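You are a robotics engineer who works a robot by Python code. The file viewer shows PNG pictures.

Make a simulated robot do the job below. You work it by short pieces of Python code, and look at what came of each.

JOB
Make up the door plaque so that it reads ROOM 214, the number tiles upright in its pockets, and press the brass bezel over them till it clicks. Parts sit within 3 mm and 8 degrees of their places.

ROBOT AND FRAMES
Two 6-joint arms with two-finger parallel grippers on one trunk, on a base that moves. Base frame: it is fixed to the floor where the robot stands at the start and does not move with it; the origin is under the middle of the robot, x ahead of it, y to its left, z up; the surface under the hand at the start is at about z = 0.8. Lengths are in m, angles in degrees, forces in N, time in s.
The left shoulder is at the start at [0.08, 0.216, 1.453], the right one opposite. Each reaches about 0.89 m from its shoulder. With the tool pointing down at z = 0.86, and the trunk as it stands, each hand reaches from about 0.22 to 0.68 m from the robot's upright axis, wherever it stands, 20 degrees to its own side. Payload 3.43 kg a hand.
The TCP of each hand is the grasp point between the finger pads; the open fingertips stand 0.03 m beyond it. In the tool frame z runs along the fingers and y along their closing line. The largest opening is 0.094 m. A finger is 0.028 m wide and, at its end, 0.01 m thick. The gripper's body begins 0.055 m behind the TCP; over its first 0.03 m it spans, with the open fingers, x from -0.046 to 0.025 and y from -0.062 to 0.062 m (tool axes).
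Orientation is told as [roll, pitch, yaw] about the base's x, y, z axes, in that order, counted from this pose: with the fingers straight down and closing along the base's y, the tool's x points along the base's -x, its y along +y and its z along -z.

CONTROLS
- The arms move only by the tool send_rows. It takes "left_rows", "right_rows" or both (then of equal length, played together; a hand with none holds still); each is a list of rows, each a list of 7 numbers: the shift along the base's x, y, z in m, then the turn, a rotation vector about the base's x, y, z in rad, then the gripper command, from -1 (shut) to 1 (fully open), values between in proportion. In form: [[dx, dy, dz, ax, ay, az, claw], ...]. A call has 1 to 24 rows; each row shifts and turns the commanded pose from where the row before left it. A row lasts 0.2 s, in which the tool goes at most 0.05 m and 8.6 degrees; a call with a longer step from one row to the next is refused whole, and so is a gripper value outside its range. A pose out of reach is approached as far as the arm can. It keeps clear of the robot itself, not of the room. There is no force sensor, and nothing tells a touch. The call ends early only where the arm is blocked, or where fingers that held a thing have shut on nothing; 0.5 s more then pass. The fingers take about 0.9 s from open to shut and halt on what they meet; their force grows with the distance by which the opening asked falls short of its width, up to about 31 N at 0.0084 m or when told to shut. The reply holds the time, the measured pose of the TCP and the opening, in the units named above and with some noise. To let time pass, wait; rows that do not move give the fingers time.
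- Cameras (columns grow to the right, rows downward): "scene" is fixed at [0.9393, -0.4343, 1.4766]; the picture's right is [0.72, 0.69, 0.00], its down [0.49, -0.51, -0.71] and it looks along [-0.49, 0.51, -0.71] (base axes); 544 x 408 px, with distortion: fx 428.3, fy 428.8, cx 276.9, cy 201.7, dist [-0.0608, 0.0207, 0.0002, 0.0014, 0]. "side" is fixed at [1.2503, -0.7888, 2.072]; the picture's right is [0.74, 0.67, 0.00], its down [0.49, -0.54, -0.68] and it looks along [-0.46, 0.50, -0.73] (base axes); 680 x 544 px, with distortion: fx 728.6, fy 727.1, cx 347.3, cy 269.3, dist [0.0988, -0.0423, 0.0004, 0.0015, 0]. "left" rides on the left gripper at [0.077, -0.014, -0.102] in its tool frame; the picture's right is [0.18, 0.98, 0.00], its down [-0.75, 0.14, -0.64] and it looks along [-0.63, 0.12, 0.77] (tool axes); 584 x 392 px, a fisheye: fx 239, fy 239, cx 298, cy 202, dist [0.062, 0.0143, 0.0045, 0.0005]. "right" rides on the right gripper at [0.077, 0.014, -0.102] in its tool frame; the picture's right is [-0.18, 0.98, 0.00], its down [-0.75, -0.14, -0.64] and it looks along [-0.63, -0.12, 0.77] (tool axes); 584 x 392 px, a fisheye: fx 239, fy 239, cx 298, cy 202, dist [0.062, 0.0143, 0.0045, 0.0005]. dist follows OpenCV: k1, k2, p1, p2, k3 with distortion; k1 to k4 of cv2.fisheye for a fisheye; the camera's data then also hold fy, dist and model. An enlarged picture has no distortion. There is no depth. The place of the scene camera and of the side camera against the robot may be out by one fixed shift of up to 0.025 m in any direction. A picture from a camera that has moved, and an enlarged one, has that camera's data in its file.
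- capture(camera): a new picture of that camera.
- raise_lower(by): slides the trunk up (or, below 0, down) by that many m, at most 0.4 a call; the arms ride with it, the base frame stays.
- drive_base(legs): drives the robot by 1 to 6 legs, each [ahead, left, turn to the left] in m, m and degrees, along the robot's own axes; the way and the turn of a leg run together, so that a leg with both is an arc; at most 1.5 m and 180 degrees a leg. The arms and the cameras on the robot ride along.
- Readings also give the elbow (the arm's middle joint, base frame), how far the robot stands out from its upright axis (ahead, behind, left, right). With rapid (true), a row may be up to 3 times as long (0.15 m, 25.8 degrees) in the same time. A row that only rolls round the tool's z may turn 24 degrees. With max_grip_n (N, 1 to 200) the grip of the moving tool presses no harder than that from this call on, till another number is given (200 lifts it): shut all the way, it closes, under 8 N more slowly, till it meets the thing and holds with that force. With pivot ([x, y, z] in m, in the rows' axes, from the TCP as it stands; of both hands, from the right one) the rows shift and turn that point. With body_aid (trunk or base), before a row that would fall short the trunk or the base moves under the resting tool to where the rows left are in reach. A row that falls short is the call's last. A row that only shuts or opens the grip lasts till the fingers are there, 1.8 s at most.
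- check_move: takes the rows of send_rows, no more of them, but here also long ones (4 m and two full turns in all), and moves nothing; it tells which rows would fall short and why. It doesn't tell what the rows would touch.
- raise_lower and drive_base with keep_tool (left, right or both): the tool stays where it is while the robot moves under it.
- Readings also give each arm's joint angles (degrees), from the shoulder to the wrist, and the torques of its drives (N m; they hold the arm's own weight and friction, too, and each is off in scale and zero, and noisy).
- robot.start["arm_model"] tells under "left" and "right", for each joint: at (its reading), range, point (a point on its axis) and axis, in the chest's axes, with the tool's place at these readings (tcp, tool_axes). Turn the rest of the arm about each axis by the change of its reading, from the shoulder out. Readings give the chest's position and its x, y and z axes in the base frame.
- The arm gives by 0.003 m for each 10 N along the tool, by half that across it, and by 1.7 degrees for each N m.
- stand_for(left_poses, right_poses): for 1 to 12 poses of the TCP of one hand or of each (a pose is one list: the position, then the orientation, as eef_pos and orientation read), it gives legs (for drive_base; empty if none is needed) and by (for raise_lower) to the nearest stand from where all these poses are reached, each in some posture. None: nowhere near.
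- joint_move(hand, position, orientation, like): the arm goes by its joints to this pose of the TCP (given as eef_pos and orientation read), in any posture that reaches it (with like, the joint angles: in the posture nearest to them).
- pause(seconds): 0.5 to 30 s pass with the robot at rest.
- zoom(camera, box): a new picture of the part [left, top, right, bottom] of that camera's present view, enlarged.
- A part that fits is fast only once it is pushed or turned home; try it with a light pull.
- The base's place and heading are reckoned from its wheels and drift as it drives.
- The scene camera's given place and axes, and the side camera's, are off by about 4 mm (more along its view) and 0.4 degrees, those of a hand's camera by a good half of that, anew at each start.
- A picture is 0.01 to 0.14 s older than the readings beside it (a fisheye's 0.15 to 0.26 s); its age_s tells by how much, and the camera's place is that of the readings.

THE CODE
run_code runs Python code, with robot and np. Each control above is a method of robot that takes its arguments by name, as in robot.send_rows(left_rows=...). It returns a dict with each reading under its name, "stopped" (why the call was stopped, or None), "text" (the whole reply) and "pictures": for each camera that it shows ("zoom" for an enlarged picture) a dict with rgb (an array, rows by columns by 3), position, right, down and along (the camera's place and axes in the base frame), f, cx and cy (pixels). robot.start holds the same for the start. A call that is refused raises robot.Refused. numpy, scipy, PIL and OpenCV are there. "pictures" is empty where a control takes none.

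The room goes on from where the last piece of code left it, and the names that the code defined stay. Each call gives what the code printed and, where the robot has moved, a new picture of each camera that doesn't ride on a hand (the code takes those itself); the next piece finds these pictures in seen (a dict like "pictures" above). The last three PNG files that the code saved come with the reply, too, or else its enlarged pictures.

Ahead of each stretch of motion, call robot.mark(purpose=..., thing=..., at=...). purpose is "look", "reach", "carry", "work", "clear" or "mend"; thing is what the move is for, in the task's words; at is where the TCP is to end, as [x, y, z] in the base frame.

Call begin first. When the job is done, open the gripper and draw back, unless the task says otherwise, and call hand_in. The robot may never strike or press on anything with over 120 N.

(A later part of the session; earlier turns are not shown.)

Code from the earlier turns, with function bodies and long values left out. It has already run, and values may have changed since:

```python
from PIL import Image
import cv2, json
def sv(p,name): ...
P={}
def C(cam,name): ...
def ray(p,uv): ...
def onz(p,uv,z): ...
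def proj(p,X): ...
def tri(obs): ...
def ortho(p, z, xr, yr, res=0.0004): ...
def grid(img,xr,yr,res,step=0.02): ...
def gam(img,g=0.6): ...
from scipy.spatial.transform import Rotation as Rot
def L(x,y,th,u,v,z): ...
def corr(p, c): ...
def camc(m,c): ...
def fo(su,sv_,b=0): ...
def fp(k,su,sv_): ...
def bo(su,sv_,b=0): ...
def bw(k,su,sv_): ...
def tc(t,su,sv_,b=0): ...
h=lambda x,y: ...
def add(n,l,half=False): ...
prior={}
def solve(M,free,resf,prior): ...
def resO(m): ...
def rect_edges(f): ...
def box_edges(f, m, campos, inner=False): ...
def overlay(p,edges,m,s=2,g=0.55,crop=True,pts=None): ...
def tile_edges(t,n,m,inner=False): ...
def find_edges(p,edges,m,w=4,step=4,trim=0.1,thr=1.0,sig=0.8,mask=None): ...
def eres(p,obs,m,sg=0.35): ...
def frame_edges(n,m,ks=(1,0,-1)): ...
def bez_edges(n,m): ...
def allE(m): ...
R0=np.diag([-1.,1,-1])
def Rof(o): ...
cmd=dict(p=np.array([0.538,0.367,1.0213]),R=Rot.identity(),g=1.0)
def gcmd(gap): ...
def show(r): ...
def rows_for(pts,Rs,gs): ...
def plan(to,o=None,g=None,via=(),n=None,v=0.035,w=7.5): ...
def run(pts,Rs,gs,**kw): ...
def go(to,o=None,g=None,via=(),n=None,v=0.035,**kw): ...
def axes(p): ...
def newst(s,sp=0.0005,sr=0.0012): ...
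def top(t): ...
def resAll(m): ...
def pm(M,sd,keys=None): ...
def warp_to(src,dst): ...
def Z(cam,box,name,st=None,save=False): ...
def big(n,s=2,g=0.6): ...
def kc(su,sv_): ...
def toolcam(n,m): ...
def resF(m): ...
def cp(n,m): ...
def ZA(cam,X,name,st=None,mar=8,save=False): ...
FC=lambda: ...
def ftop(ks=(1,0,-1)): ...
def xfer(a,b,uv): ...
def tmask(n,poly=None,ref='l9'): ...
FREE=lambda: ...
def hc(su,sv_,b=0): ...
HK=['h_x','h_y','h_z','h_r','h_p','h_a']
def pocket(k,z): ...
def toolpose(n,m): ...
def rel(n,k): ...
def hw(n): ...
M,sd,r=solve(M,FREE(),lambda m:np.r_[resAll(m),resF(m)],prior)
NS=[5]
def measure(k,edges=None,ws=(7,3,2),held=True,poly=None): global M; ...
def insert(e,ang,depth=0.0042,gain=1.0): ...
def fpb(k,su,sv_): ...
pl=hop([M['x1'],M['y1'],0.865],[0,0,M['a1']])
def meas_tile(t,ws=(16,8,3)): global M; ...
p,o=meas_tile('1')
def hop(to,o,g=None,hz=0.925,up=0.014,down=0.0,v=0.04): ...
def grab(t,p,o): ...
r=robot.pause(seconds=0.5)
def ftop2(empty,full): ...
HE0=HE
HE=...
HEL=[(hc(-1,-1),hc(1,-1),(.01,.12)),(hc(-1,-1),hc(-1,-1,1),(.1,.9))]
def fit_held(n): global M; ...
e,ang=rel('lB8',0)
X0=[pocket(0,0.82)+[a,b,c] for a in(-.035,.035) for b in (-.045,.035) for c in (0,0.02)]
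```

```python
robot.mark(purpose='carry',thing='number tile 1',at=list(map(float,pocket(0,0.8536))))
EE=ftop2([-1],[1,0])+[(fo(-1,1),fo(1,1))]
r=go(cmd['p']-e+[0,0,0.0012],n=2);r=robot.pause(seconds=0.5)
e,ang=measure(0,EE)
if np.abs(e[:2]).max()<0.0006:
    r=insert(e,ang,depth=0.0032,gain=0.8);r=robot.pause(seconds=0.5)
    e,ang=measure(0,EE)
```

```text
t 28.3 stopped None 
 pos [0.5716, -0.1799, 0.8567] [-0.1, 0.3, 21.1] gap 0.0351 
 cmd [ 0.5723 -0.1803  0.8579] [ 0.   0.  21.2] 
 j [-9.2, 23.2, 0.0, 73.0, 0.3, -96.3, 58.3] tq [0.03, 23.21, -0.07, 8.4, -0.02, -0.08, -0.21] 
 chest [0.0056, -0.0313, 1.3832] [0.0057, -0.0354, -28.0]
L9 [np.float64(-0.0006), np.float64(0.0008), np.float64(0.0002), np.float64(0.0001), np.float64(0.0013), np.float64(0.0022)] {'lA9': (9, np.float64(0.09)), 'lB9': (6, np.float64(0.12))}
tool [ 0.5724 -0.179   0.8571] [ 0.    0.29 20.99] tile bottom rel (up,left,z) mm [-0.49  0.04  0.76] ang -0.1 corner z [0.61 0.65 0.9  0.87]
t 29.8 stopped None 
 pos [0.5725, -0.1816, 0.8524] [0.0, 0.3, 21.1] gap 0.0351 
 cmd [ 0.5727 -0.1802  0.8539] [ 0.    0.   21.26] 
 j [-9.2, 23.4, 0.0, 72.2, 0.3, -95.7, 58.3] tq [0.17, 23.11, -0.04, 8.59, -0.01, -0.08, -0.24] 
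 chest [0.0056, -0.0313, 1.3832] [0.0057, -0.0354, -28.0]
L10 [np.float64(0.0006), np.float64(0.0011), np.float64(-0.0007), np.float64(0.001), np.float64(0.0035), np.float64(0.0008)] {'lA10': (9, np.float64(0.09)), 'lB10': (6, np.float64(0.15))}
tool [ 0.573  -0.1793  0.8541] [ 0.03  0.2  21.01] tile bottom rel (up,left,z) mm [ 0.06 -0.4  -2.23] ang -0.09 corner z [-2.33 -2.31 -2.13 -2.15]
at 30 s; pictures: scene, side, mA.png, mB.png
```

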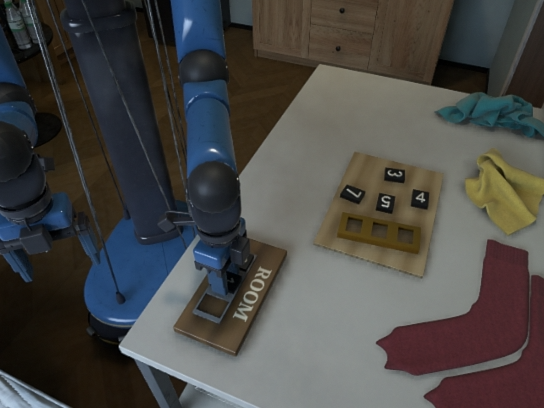

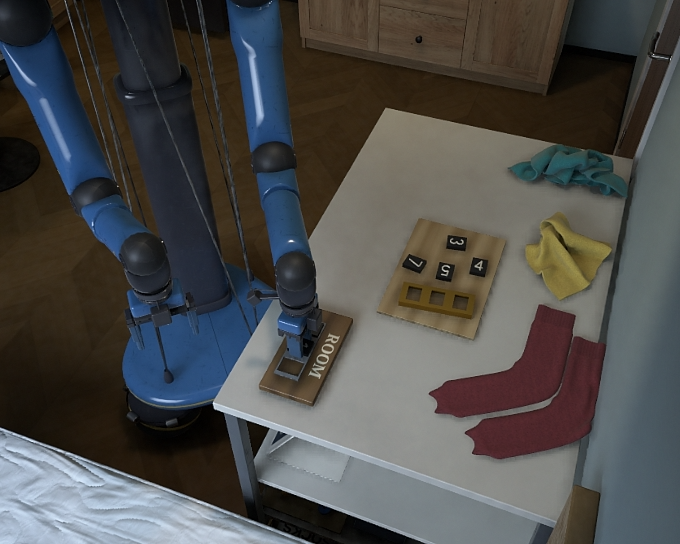

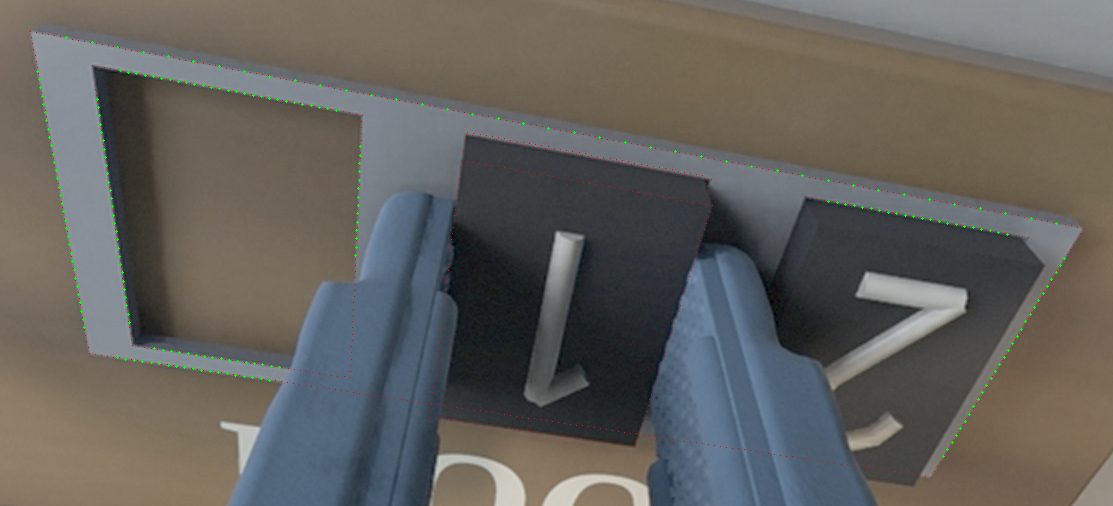

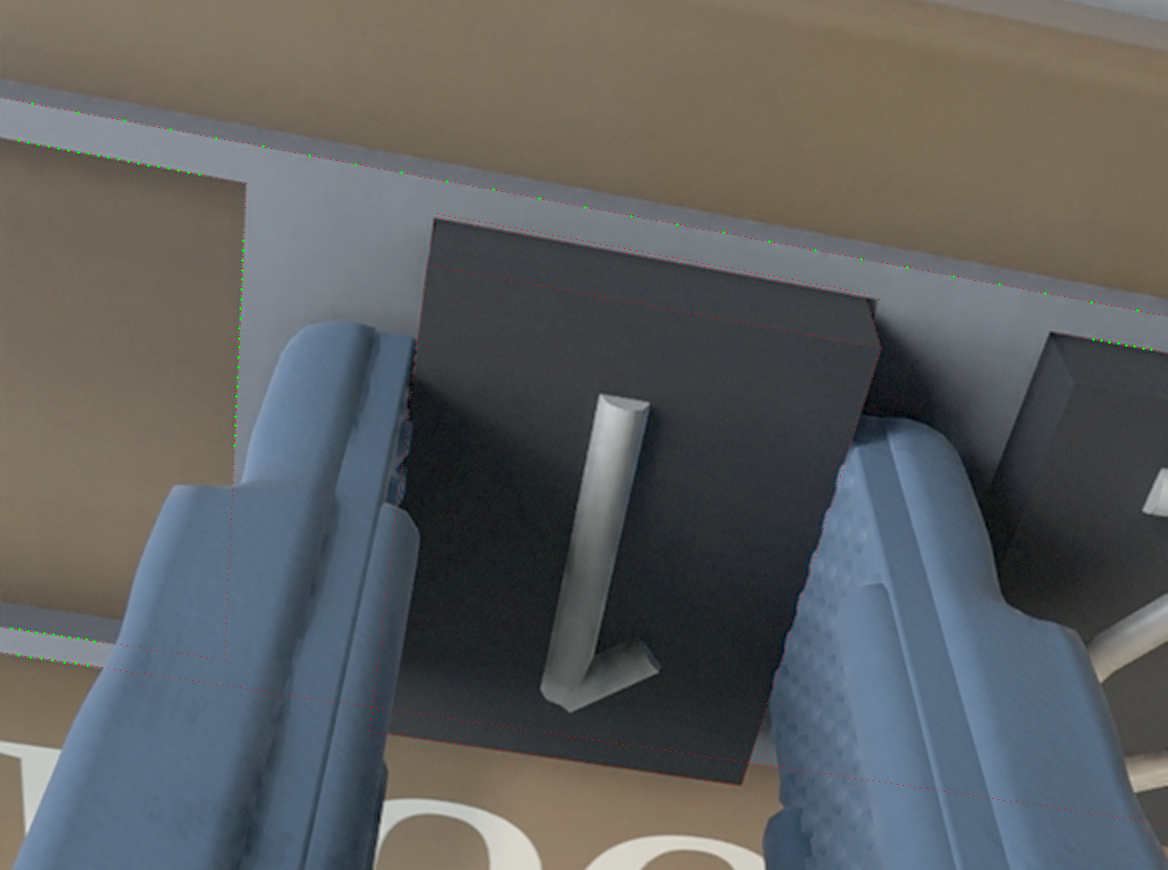

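```python
robot.mark(purpose='clear',thing='number tile 1',at=list(map(float,pocket(0,0.87))))
q=cmd['p']+[0,0,-0.0006]
r=run([q,q],[cmd['R']]*2,[-1.,gcmd(0.041)])
robot.mark(purpose='reach',thing='number tile 4',at=[float(M['x4']),float(M['y4']),0.8434])
r=run(*hop([M['x4'],M['y4'],0.865],[0,0,M['a4']],g=gcmd(0.047)));r=robot.pause(seconds=0.5)
p,o=meas_tile('4')
ZA('scene',FC(),'z16',save=True)
```

```text
t 31.4 stopped None 
 pos [0.5716, -0.1808, 0.8521] [-0.1, 0.2, 21.2] gap 0.041 
 cmd [ 0.5727 -0.1802  0.8533] [ 0.    0.   21.26] 
 j [-9.3, 23.3, 0.0, 72.0, 0.2, -95.4, 58.7] tq [0.06, 22.48, 0.03, 8.22, -0.07, -0.07, -0.22] 
 chest [0.0054, -0.0313, 1.3832] [0.0057, -0.0354, -28.0]
every row is in reach
t 34.9 stopped None 
 pos [0.7156, 0.2648, 0.8627] [0.0, 0.2, 116.0] gap 0.0472 
 cmd [0.7166 0.2643 0.865 ] [  0.     0.   116.03] 
 j [43.0, 35.3, 0.0, 54.1, 0.1, -89.3, 101.0] tq [-0.32, 26.76, -0.12, 8.38, -0.11, -0.18, -0.29] 
 chest [0.0055, -0.0314, 1.3832] [0.0057, -0.0354, -28.0]
L11 [0.0006, -0.0011, 0.0106, -0.0002, 0.0, -0.0055] 4 1.48
tool [0.7122 0.2706 0.853 ] [-3.0000e-01 -3.0000e-02  1.1614e+02] tile 0.7166469143384218 0.2642709214876395 116.03320157088572
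at 35 s; pictures: scene, side, mB.png, z16.png
```

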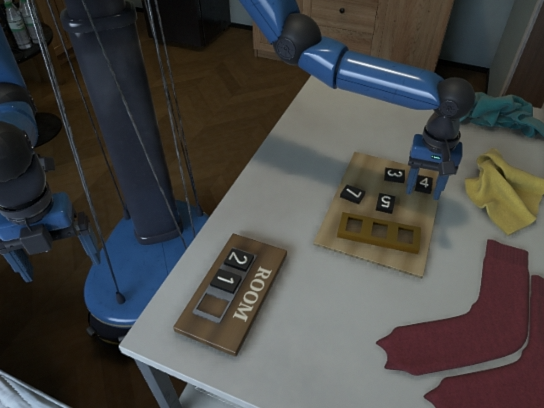

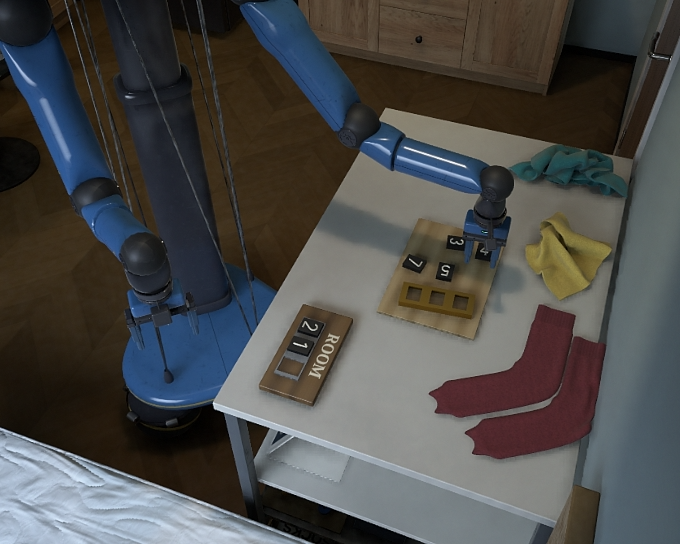

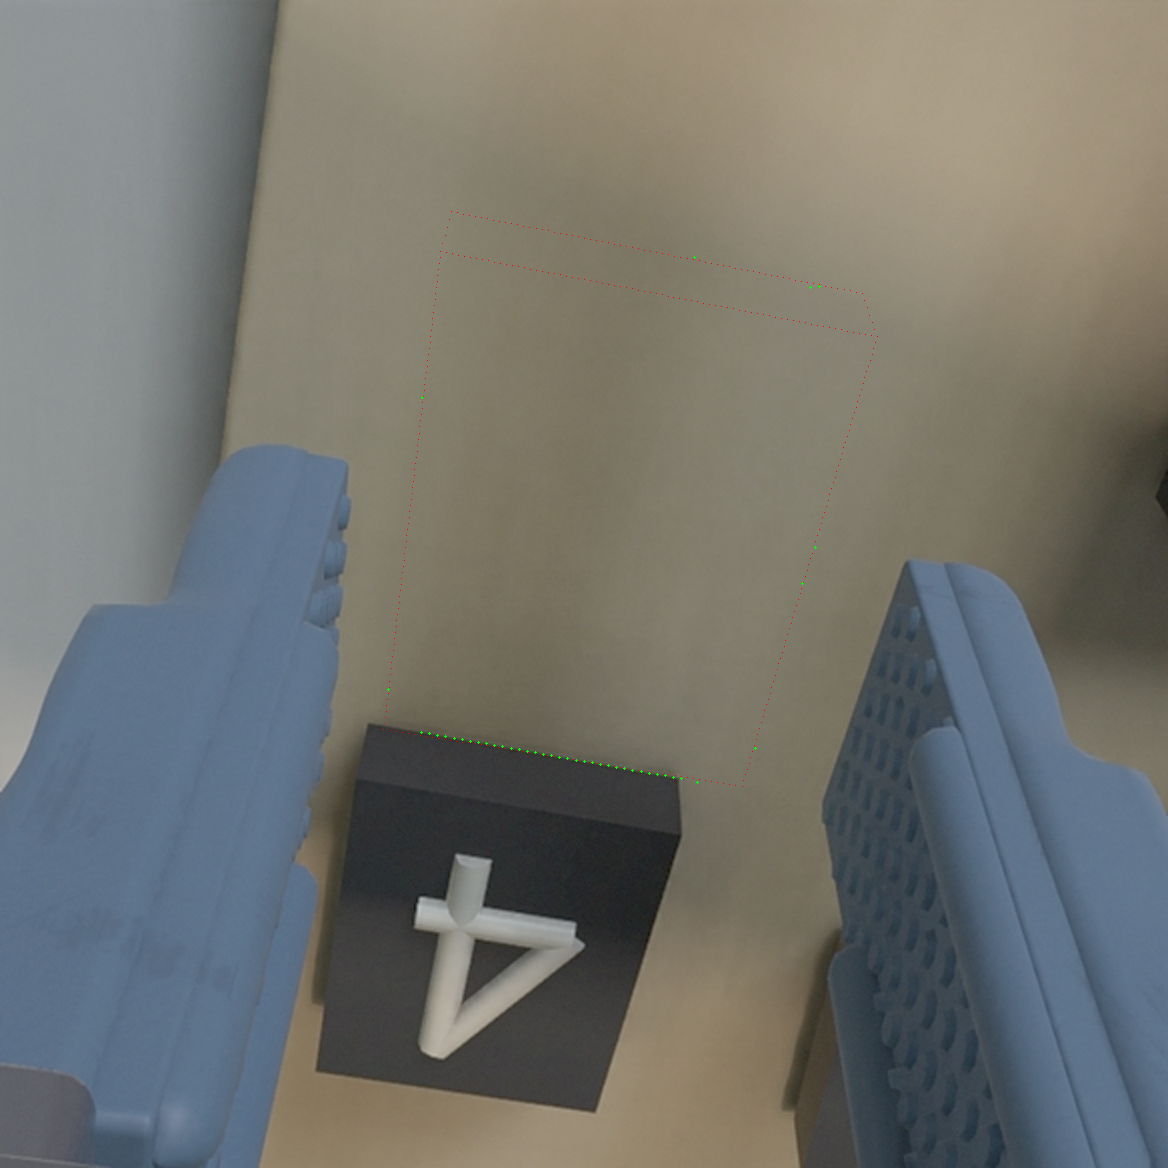

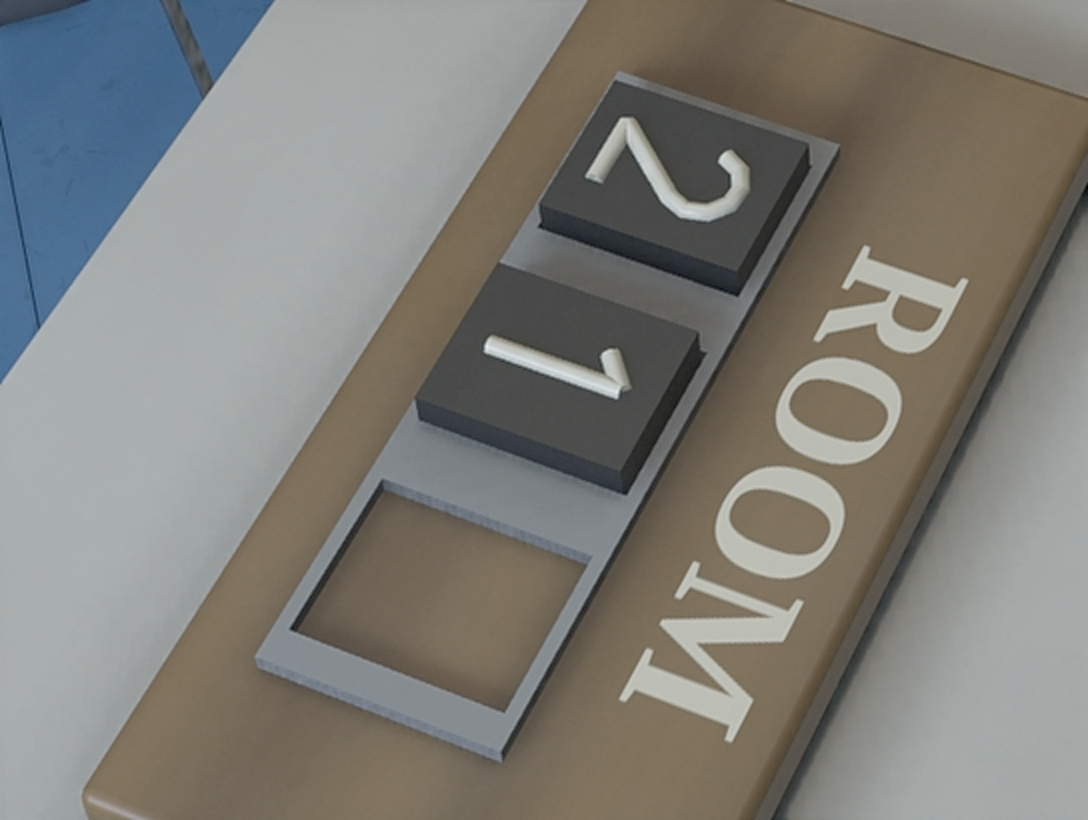

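```python
newst('L11')
pk=[(tc('4',-1,-1),(356,778)),(tc('4',-1,1),(681,835)),(tc('4',1,1),(596,1112)),(tc('4',1,-1),(316,1070)),(tc('4',-1,-1,1),(368,723)),(tc('4',-1,1,1),(678,779))]
old4=[M[k] for k in ('x4','y4','a4')]
M,s_,r=solve(M,['x4','y4','a4'],lambda m:np.concatenate([proj(cp('lB11',m),f(m))[0]-h(*uv) for f,uv in pk]),prior)
print(old4,r.fun.round(1));pm(M,s_,['x4','y4','a4'])
p,R=toolpose('lB11',M);print(p,Rot.from_matrix(R@R0).as_euler('xyz',degrees=True))
Z('scene',[305,140,455,290],'z17')
E=sum([top(t) for t in '437'],[])+rect_edges(bo)+rect_edges(kc)
Image.fromarray(overlay(cp('z17',M),E,M,2,crop=False)).save('z17.png')
C('left','lfull')
```

```text
[np.float64(0.7166469143384218), np.float64(0.2642709214876395), np.float64(116.03320157088572)] [-0.3 -0.4  0.8 -0.6  0.1  0.8 -0.7  1.  -0.5  0.1  0.7 -0.1]
x4 0.69773 (0.0001) | y4 0.31446 (0.0001) | a4 114.42707 (0.2258)
[0.71622118 0.26613215 0.86185239] [-1.08872546e-01  1.55086162e-02  1.15901348e+02]
at 35 s; pictures: z17.png, lfull.png
```

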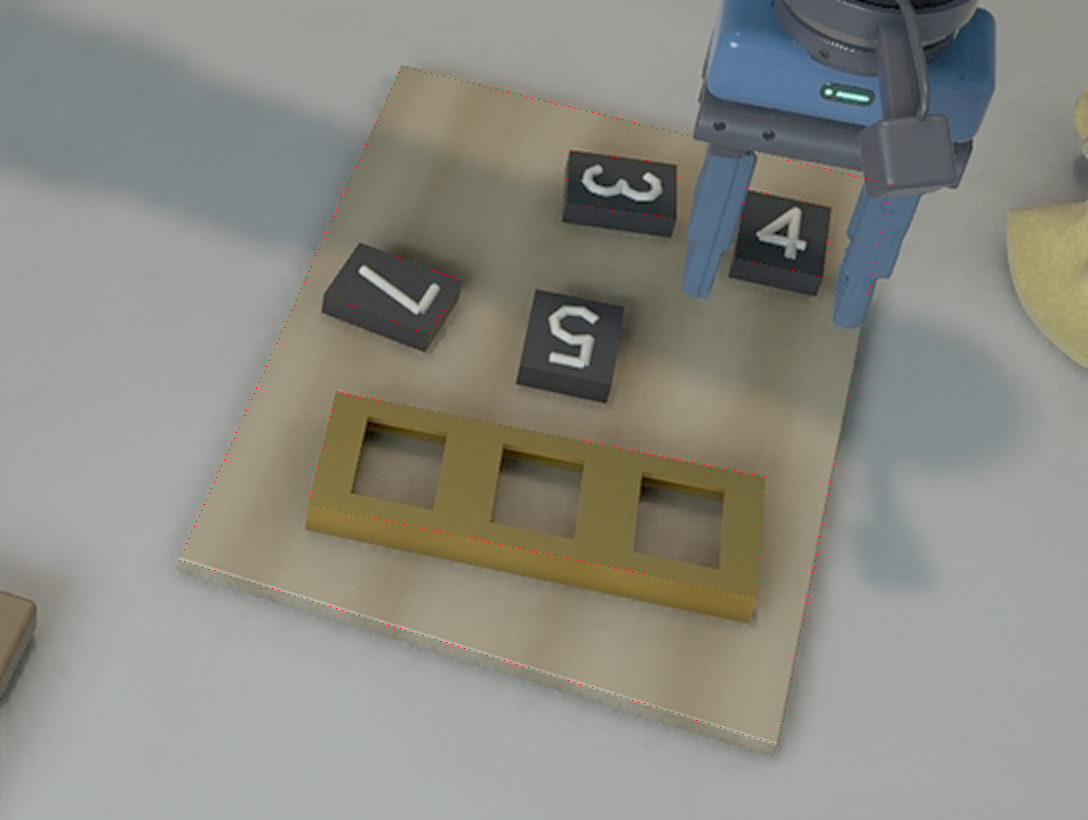

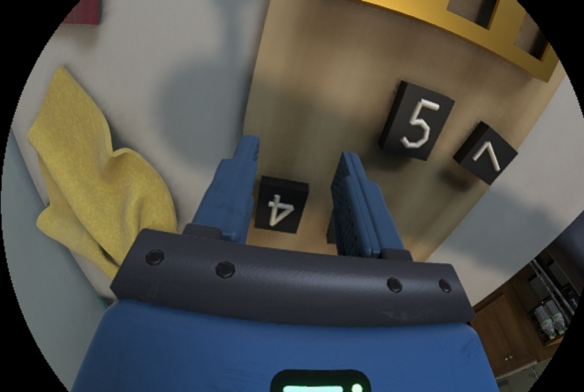

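```python
robot.mark(purpose='reach',thing='number tile 4',at=[float(M['x4']),float(M['y4']),0.8434])
r=go(cmd['p']+np.array([M['x4'],M['y4'],0.860])-p,[0,0,114.6],n=3);r=robot.pause(seconds=0.5)
p,o=meas_tile('4')
```

```text
t 36.4 stopped None 
 pos [0.6975, 0.3118, 0.8619] [-0.1, 0.2, 114.7] gap 0.0472 
 cmd [0.6982 0.3126 0.8631] [  0.    0.  114.6] 
 j [48.2, 34.6, 0.0, 55.1, 0.2, -89.5, 94.5] tq [-0.33, 26.62, -0.16, 8.25, -0.15, -0.14, -0.22] 
 chest [0.0057, -0.0313, 1.3832] [0.0057, -0.0354, -28.0]
L12 [-0.0007, -0.0007, -0.0002, -0.001, -0.0003, 0.0] 7 0.21
tool [0.6983 0.3127 0.8605] [-8.0000e-02  4.0000e-02  1.1464e+02] tile 0.6977311831040073 0.3144630741849233 114.42707287204269
at 37 s; pictures: scene, side, mB.png
```

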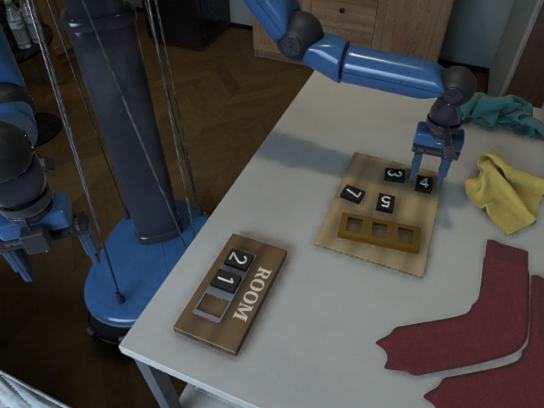

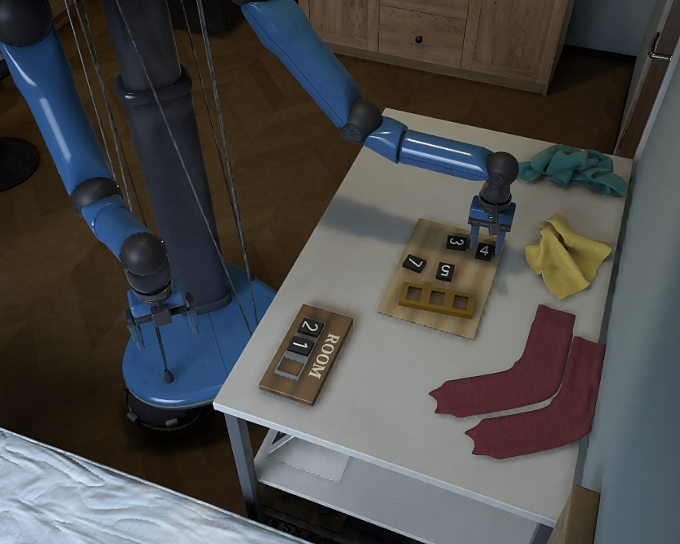

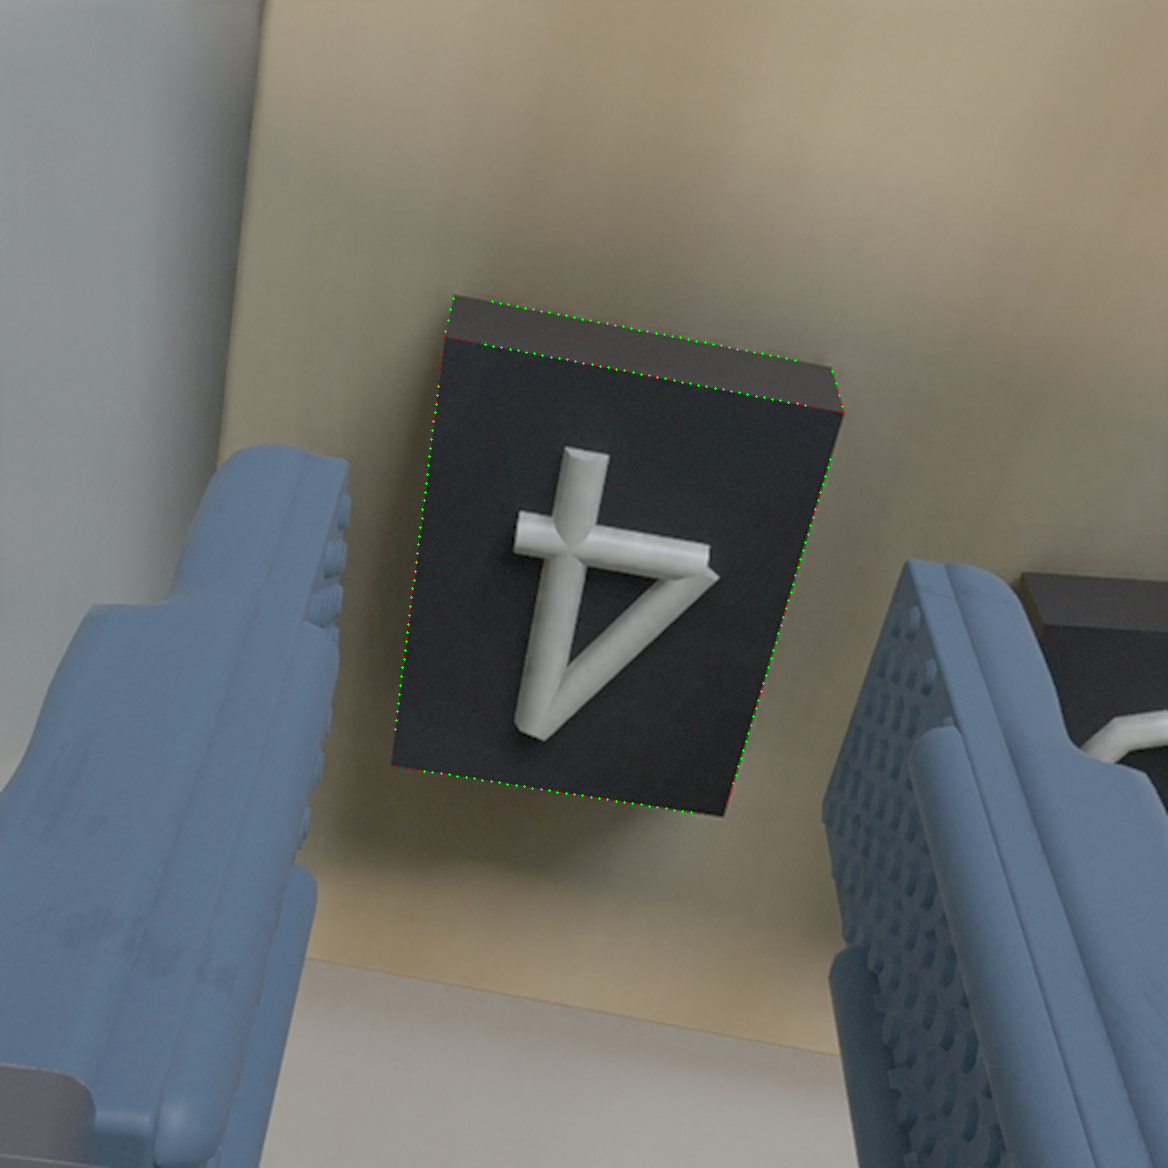

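```python
def plaque_shift():
    ZA('scene',FC(),'zc');a=cv2.cvtColor(P['z16']['rgb'],cv2.COLOR_RGB2GRAY);b=cv2.cvtColor(P['zc']['rgb'],cv2.COLOR_RGB2GRAY)
    t=a[260:375,300:410];res=cv2.matchTemplate(b,t,cv2.TM_CCOEFF_NORMED);_,mx,_,loc=cv2.minMaxLoc(res);print('plaque match',round(mx,2),loc);return abs(loc[0]-300)+abs(loc[1]-260)
r=grab('4',p,o)
assert 0.033<r['left_finger_gap']<0.038 and plaque_shift()<3
robot.mark(purpose='carry',thing='number tile 4',at=list(map(float,pocket(-1,0.854))))
r=run(*hop(pocket(-1,0.8612)+[-0.0002,-0.001,0],[0,0,21.25],up=0.018,down=0.018));r=robot.pause(seconds=0.5)
Z('left',[215,95,375,255],'lh');fit_held('lh')
EE=ftop2([],[1,0,-1])
e,ang=measure(-1,EE)
```

```text
t 38.9 stopped None 
 pos [0.6953, 0.3142, 0.8435] [0.0, 0.1, 114.7] gap 0.0351 
 cmd [0.6976 0.3143 0.8462] [  0.     0.   114.47] 
 j [48.4, 35.3, 0.0, 50.6, 0.1, -86.0, 94.3] tq [0.11, 26.81, 0.0, 8.14, 0.02, -0.14, -0.22] 
 chest [0.0054, -0.0312, 1.3832] [0.0057, -0.0354, -28.0]
plaque match 1.0 (300, 260)
every row is in reach
t 43.1 stopped None 
 pos [0.592, -0.2284, 0.8592] [-0.2, -0.3, 21.5] gap 0.0351 
 cmd [ 0.5914 -0.2283  0.8612] [ 0.    0.   21.25] 
 j [-12.1, 31.9, 0.0, 59.4, -0.1, -91.0, 61.7] tq [0.5, 25.59, 0.0, 8.54, -0.05, -0.14, -0.25] 
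 chest [0.0056, -0.0316, 1.3832] [0.0057, -0.0354, -28.0]
h_x 0.00127 (0.0000) | h_y -0.00006 (0.0000) | h_z 0.02472 (0.0001) | h_r 0.14149 (0.1070) | h_p 0.10069 (0.1381) | h_a 0.22244 (0.0551)
rms 0.39366813135510886
L13 [np.float64(-0.0002), np.float64(0.0012), np.float64(-0.0002), np.float64(-0.0004), np.float64(-0.0004), np.float64(0.001)] {'lA13': (5, np.float64(0.07)), 'lB13': (4, np.float64(0.14))}
tool [ 0.5925 -0.227   0.86  ] [-0.09 -0.21 21.55] tile bottom rel (up,left,z) mm [-0.23 -0.09  2.64] ang 0.34 corner z [2.62 2.76 2.67 2.53]
at 44 s; pictures: scene, side, held.png, mA.png, mB.png
```

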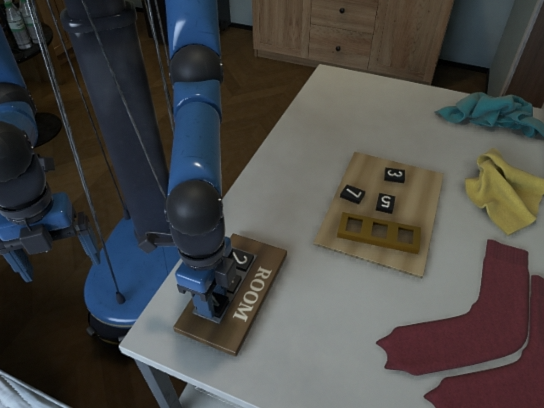

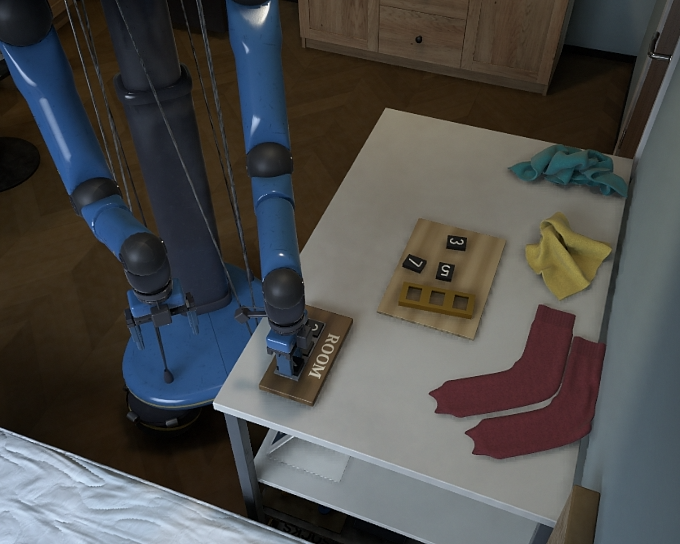

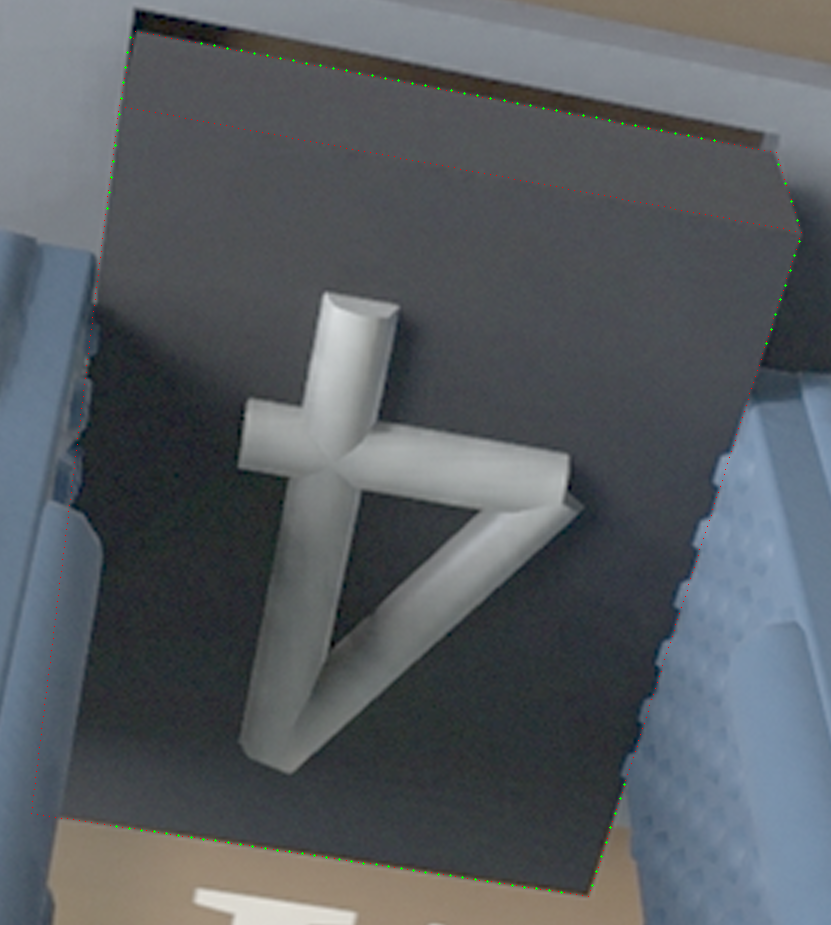

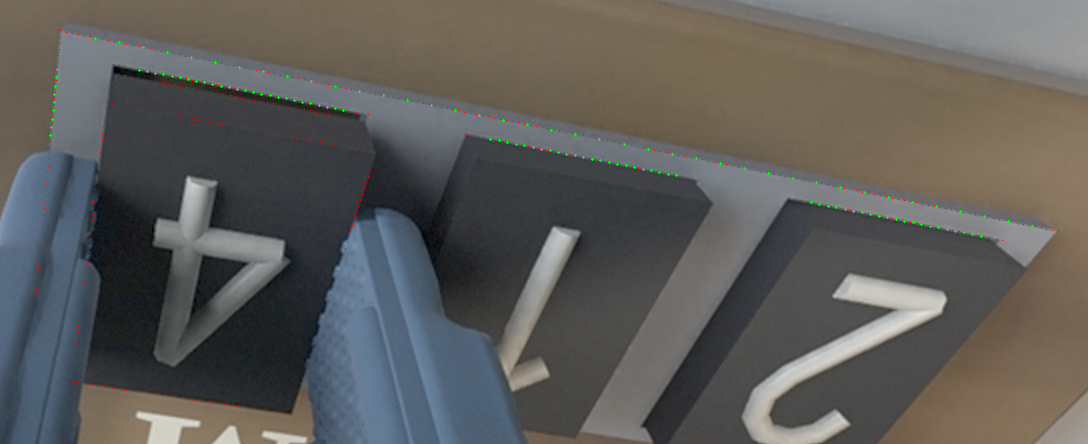

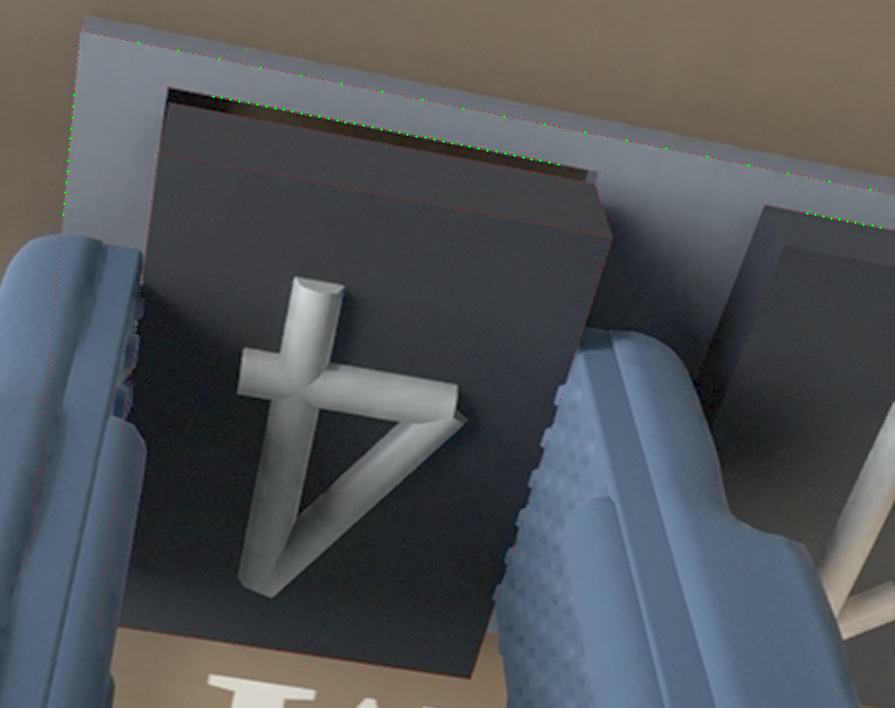

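```python
EE=ftop2([],[1,0,-1])+[(fp(0,-1,-1),fp(0,1,-1),(.03,.3)),(fp(1,-1,-1),fp(1,1,-1),(.05,.9)),(fo(-1,1),fo(1,1),(.01,.12))]
e,ang=measure(-1,EE,ws=(5,3,2))
if np.abs(e[:2]).max()<0.0006:
    robot.mark(purpose='carry',thing='number tile 4',at=list(map(float,pocket(-1,0.854))))
    r=insert(e,ang,depth=0.0032,gain=0.8);r=robot.pause(seconds=0.5)
    e,ang=measure(-1,EE,ws=(5,3,2))
```

```text
L14 [np.float64(0.0002), np.float64(0.0014), np.float64(-0.0007), np.float64(-0.0003), np.float64(-0.0018), np.float64(0.0005)] {'lA14': (8, np.float64(0.1)), 'lB14': (5, np.float64(0.16))}
tool [ 0.5922 -0.2269  0.8605] [-0.17 -0.21 21.52] tile bottom rel (up,left,z) mm [-0.41 -0.03  3.14] ang 0.31 corner z [3.09 3.28 3.19 2.99]
t 44.6 stopped None 
 pos [0.59, -0.2276, 0.8546] [-0.2, 0.0, 21.1] gap 0.0351 
 cmd [ 0.5917 -0.2282  0.8549] [ 0.    0.   21.06] 
 j [-12.1, 31.9, 0.0, 58.6, 0.0, -90.2, 61.2] tq [0.41, 25.64, 0.12, 7.88, -0.18, -0.27, -0.26] 
 chest [0.0056, -0.0314, 1.3832] [0.0057, -0.0354, -28.0]
L15 [np.float64(0.0006), np.float64(0.0006), np.float64(-0.0007), np.float64(-0.0002), np.float64(-0.0013), np.float64(0.0013)] {'lA15': (7, np.float64(0.08)), 'lB15': (4, np.float64(0.16))}
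tool [ 0.5919 -0.2265  0.8555] [-0.18 -0.17 21.06] tile bottom rel (up,left,z) mm [-0.62  0.51 -1.84] ang -0.15 corner z [-1.91 -1.71 -1.77 -1.97]
at 45 s; pictures: scene, side, mA.png, mB.png
```

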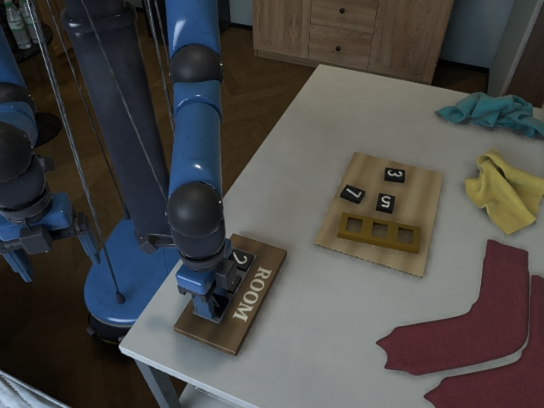

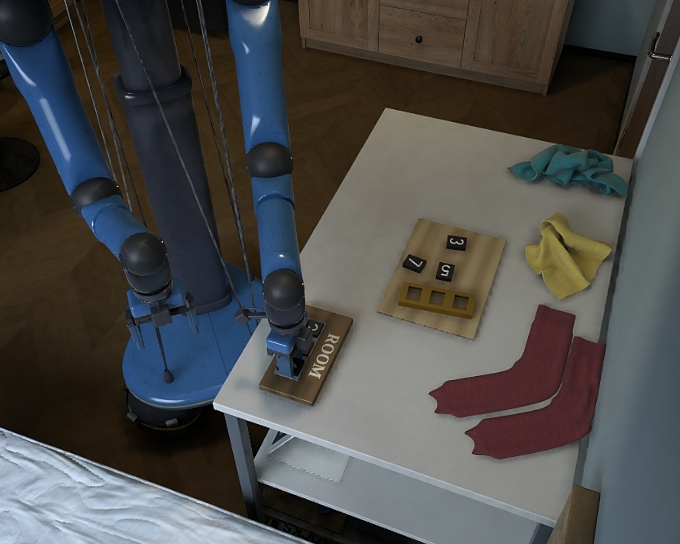

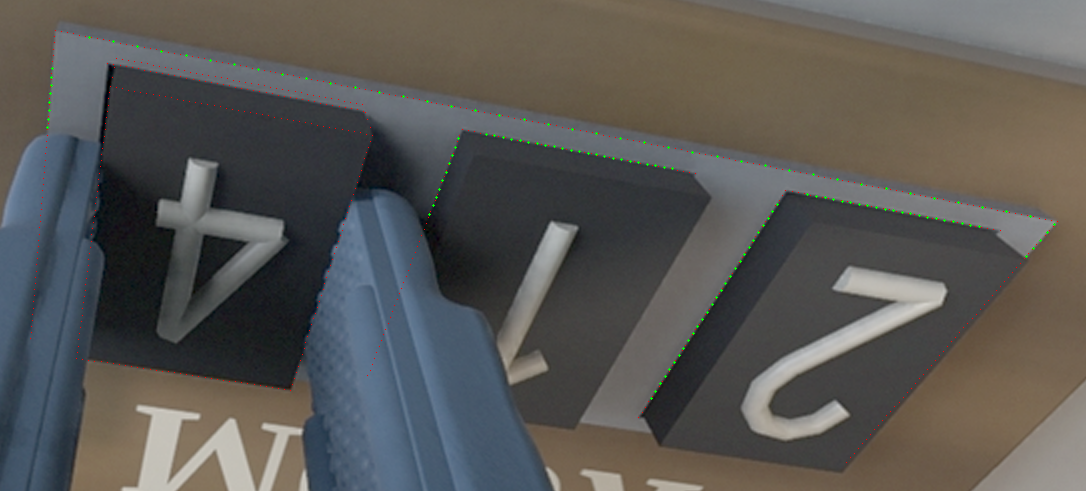

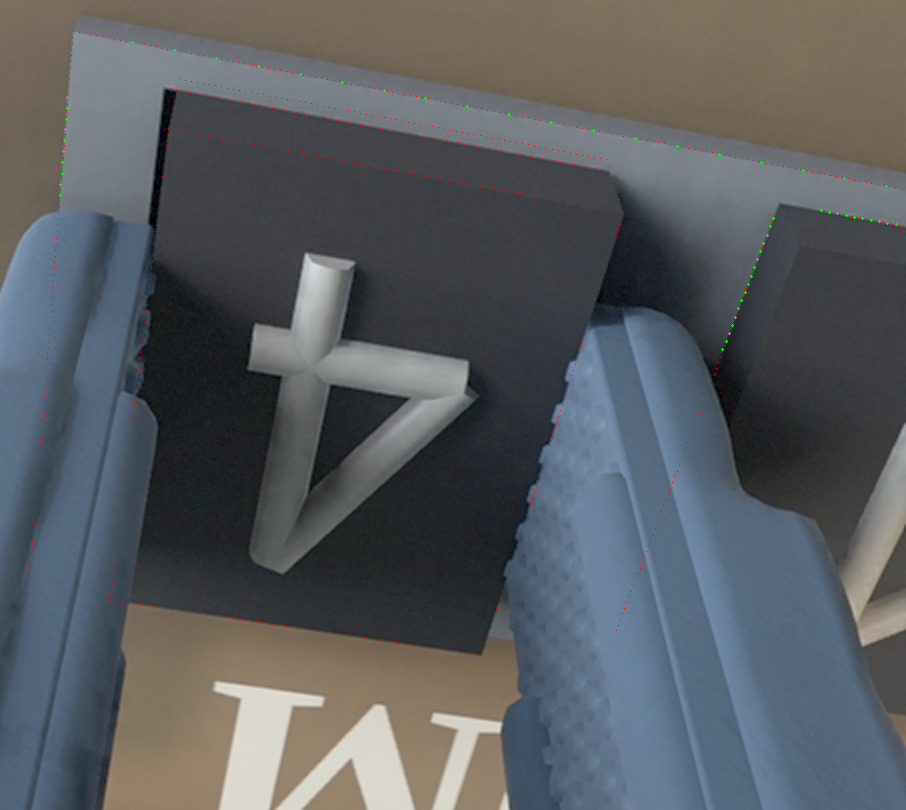

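```python
robot.mark(purpose='clear',thing='number tile 4',at=list(map(float,pocket(-1,0.87))))
q=cmd['p']+[-e[0]*.6,-e[1]*.6,-0.0009]
r=run([q,q],[cmd['R']]*2,[-1.,gcmd(0.041)])
robot.mark(purpose='reach',thing='brass bezel',at=[float(M['bx']),float(M['by']),0.8434])
r=run(*hop([M['bx'],M['by'],0.874],[0,0,M['ba']+90],g=gcmd(0.074)));r=robot.pause(seconds=0.5)
newst('LB',0.002,0.0015)
BC=lambda:[bo(a,b,c)(M) for a in (1,-1) for b in (1,-1) for c in (0,1)]
ZA('left',BC(),'lb1','LB');Z('left',[240,15,390,140],'lb2','LB')
def btop(): return rect_edges(bo)+sum([rect_edges(lambda a,b:bw(k,a,b)) for k in (-1,0,1)],[])
for n in ['lb1','lb2']: Image.fromarray(overlay(cp(n,M),btop(),M,2,crop=False)).save(n+'.png')
ZA('scene',FC(),'z18',save=True);ZA('side',FC(),'s18');ZA('right',FC(),'r18','R1',mar=4)
```

```text
t 46.2 stopped None 
 pos [0.591, -0.227, 0.8528] [-0.1, 0.0, 21.1] gap 0.0411 
 cmd [ 0.5922 -0.2284  0.854 ] [ 0.    0.   21.06] 
 j [-12.1, 32.0, 0.0, 58.0, 0.0, -89.8, 61.2] tq [-0.02, 25.52, 0.01, 8.46, -0.07, -0.11, -0.23] 
 chest [0.0055, -0.0312, 1.3832] [0.0057, -0.0354, -28.0]
every row is in reach
t 49.0 stopped None 
 pos [0.7037, 0.1198, 0.8726] [-0.3, 0.3, 27.5] gap 0.0743 
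 cmd [0.7049 0.1191 0.874 ] [ 0.   0.  27.5] 
 j [28.1, 28.9, 0.0, 66.7, 0.4, -95.7, 27.4] tq [-0.18, 24.39, -0.09, 8.4, -0.14, -0.15, -0.21] 
 chest [0.0056, -0.0314, 1.3832] [0.0057, -0.0354, -28.0]
at 49 s; pictures: scene, side, lb1.png, lb2.png, z18.png
```

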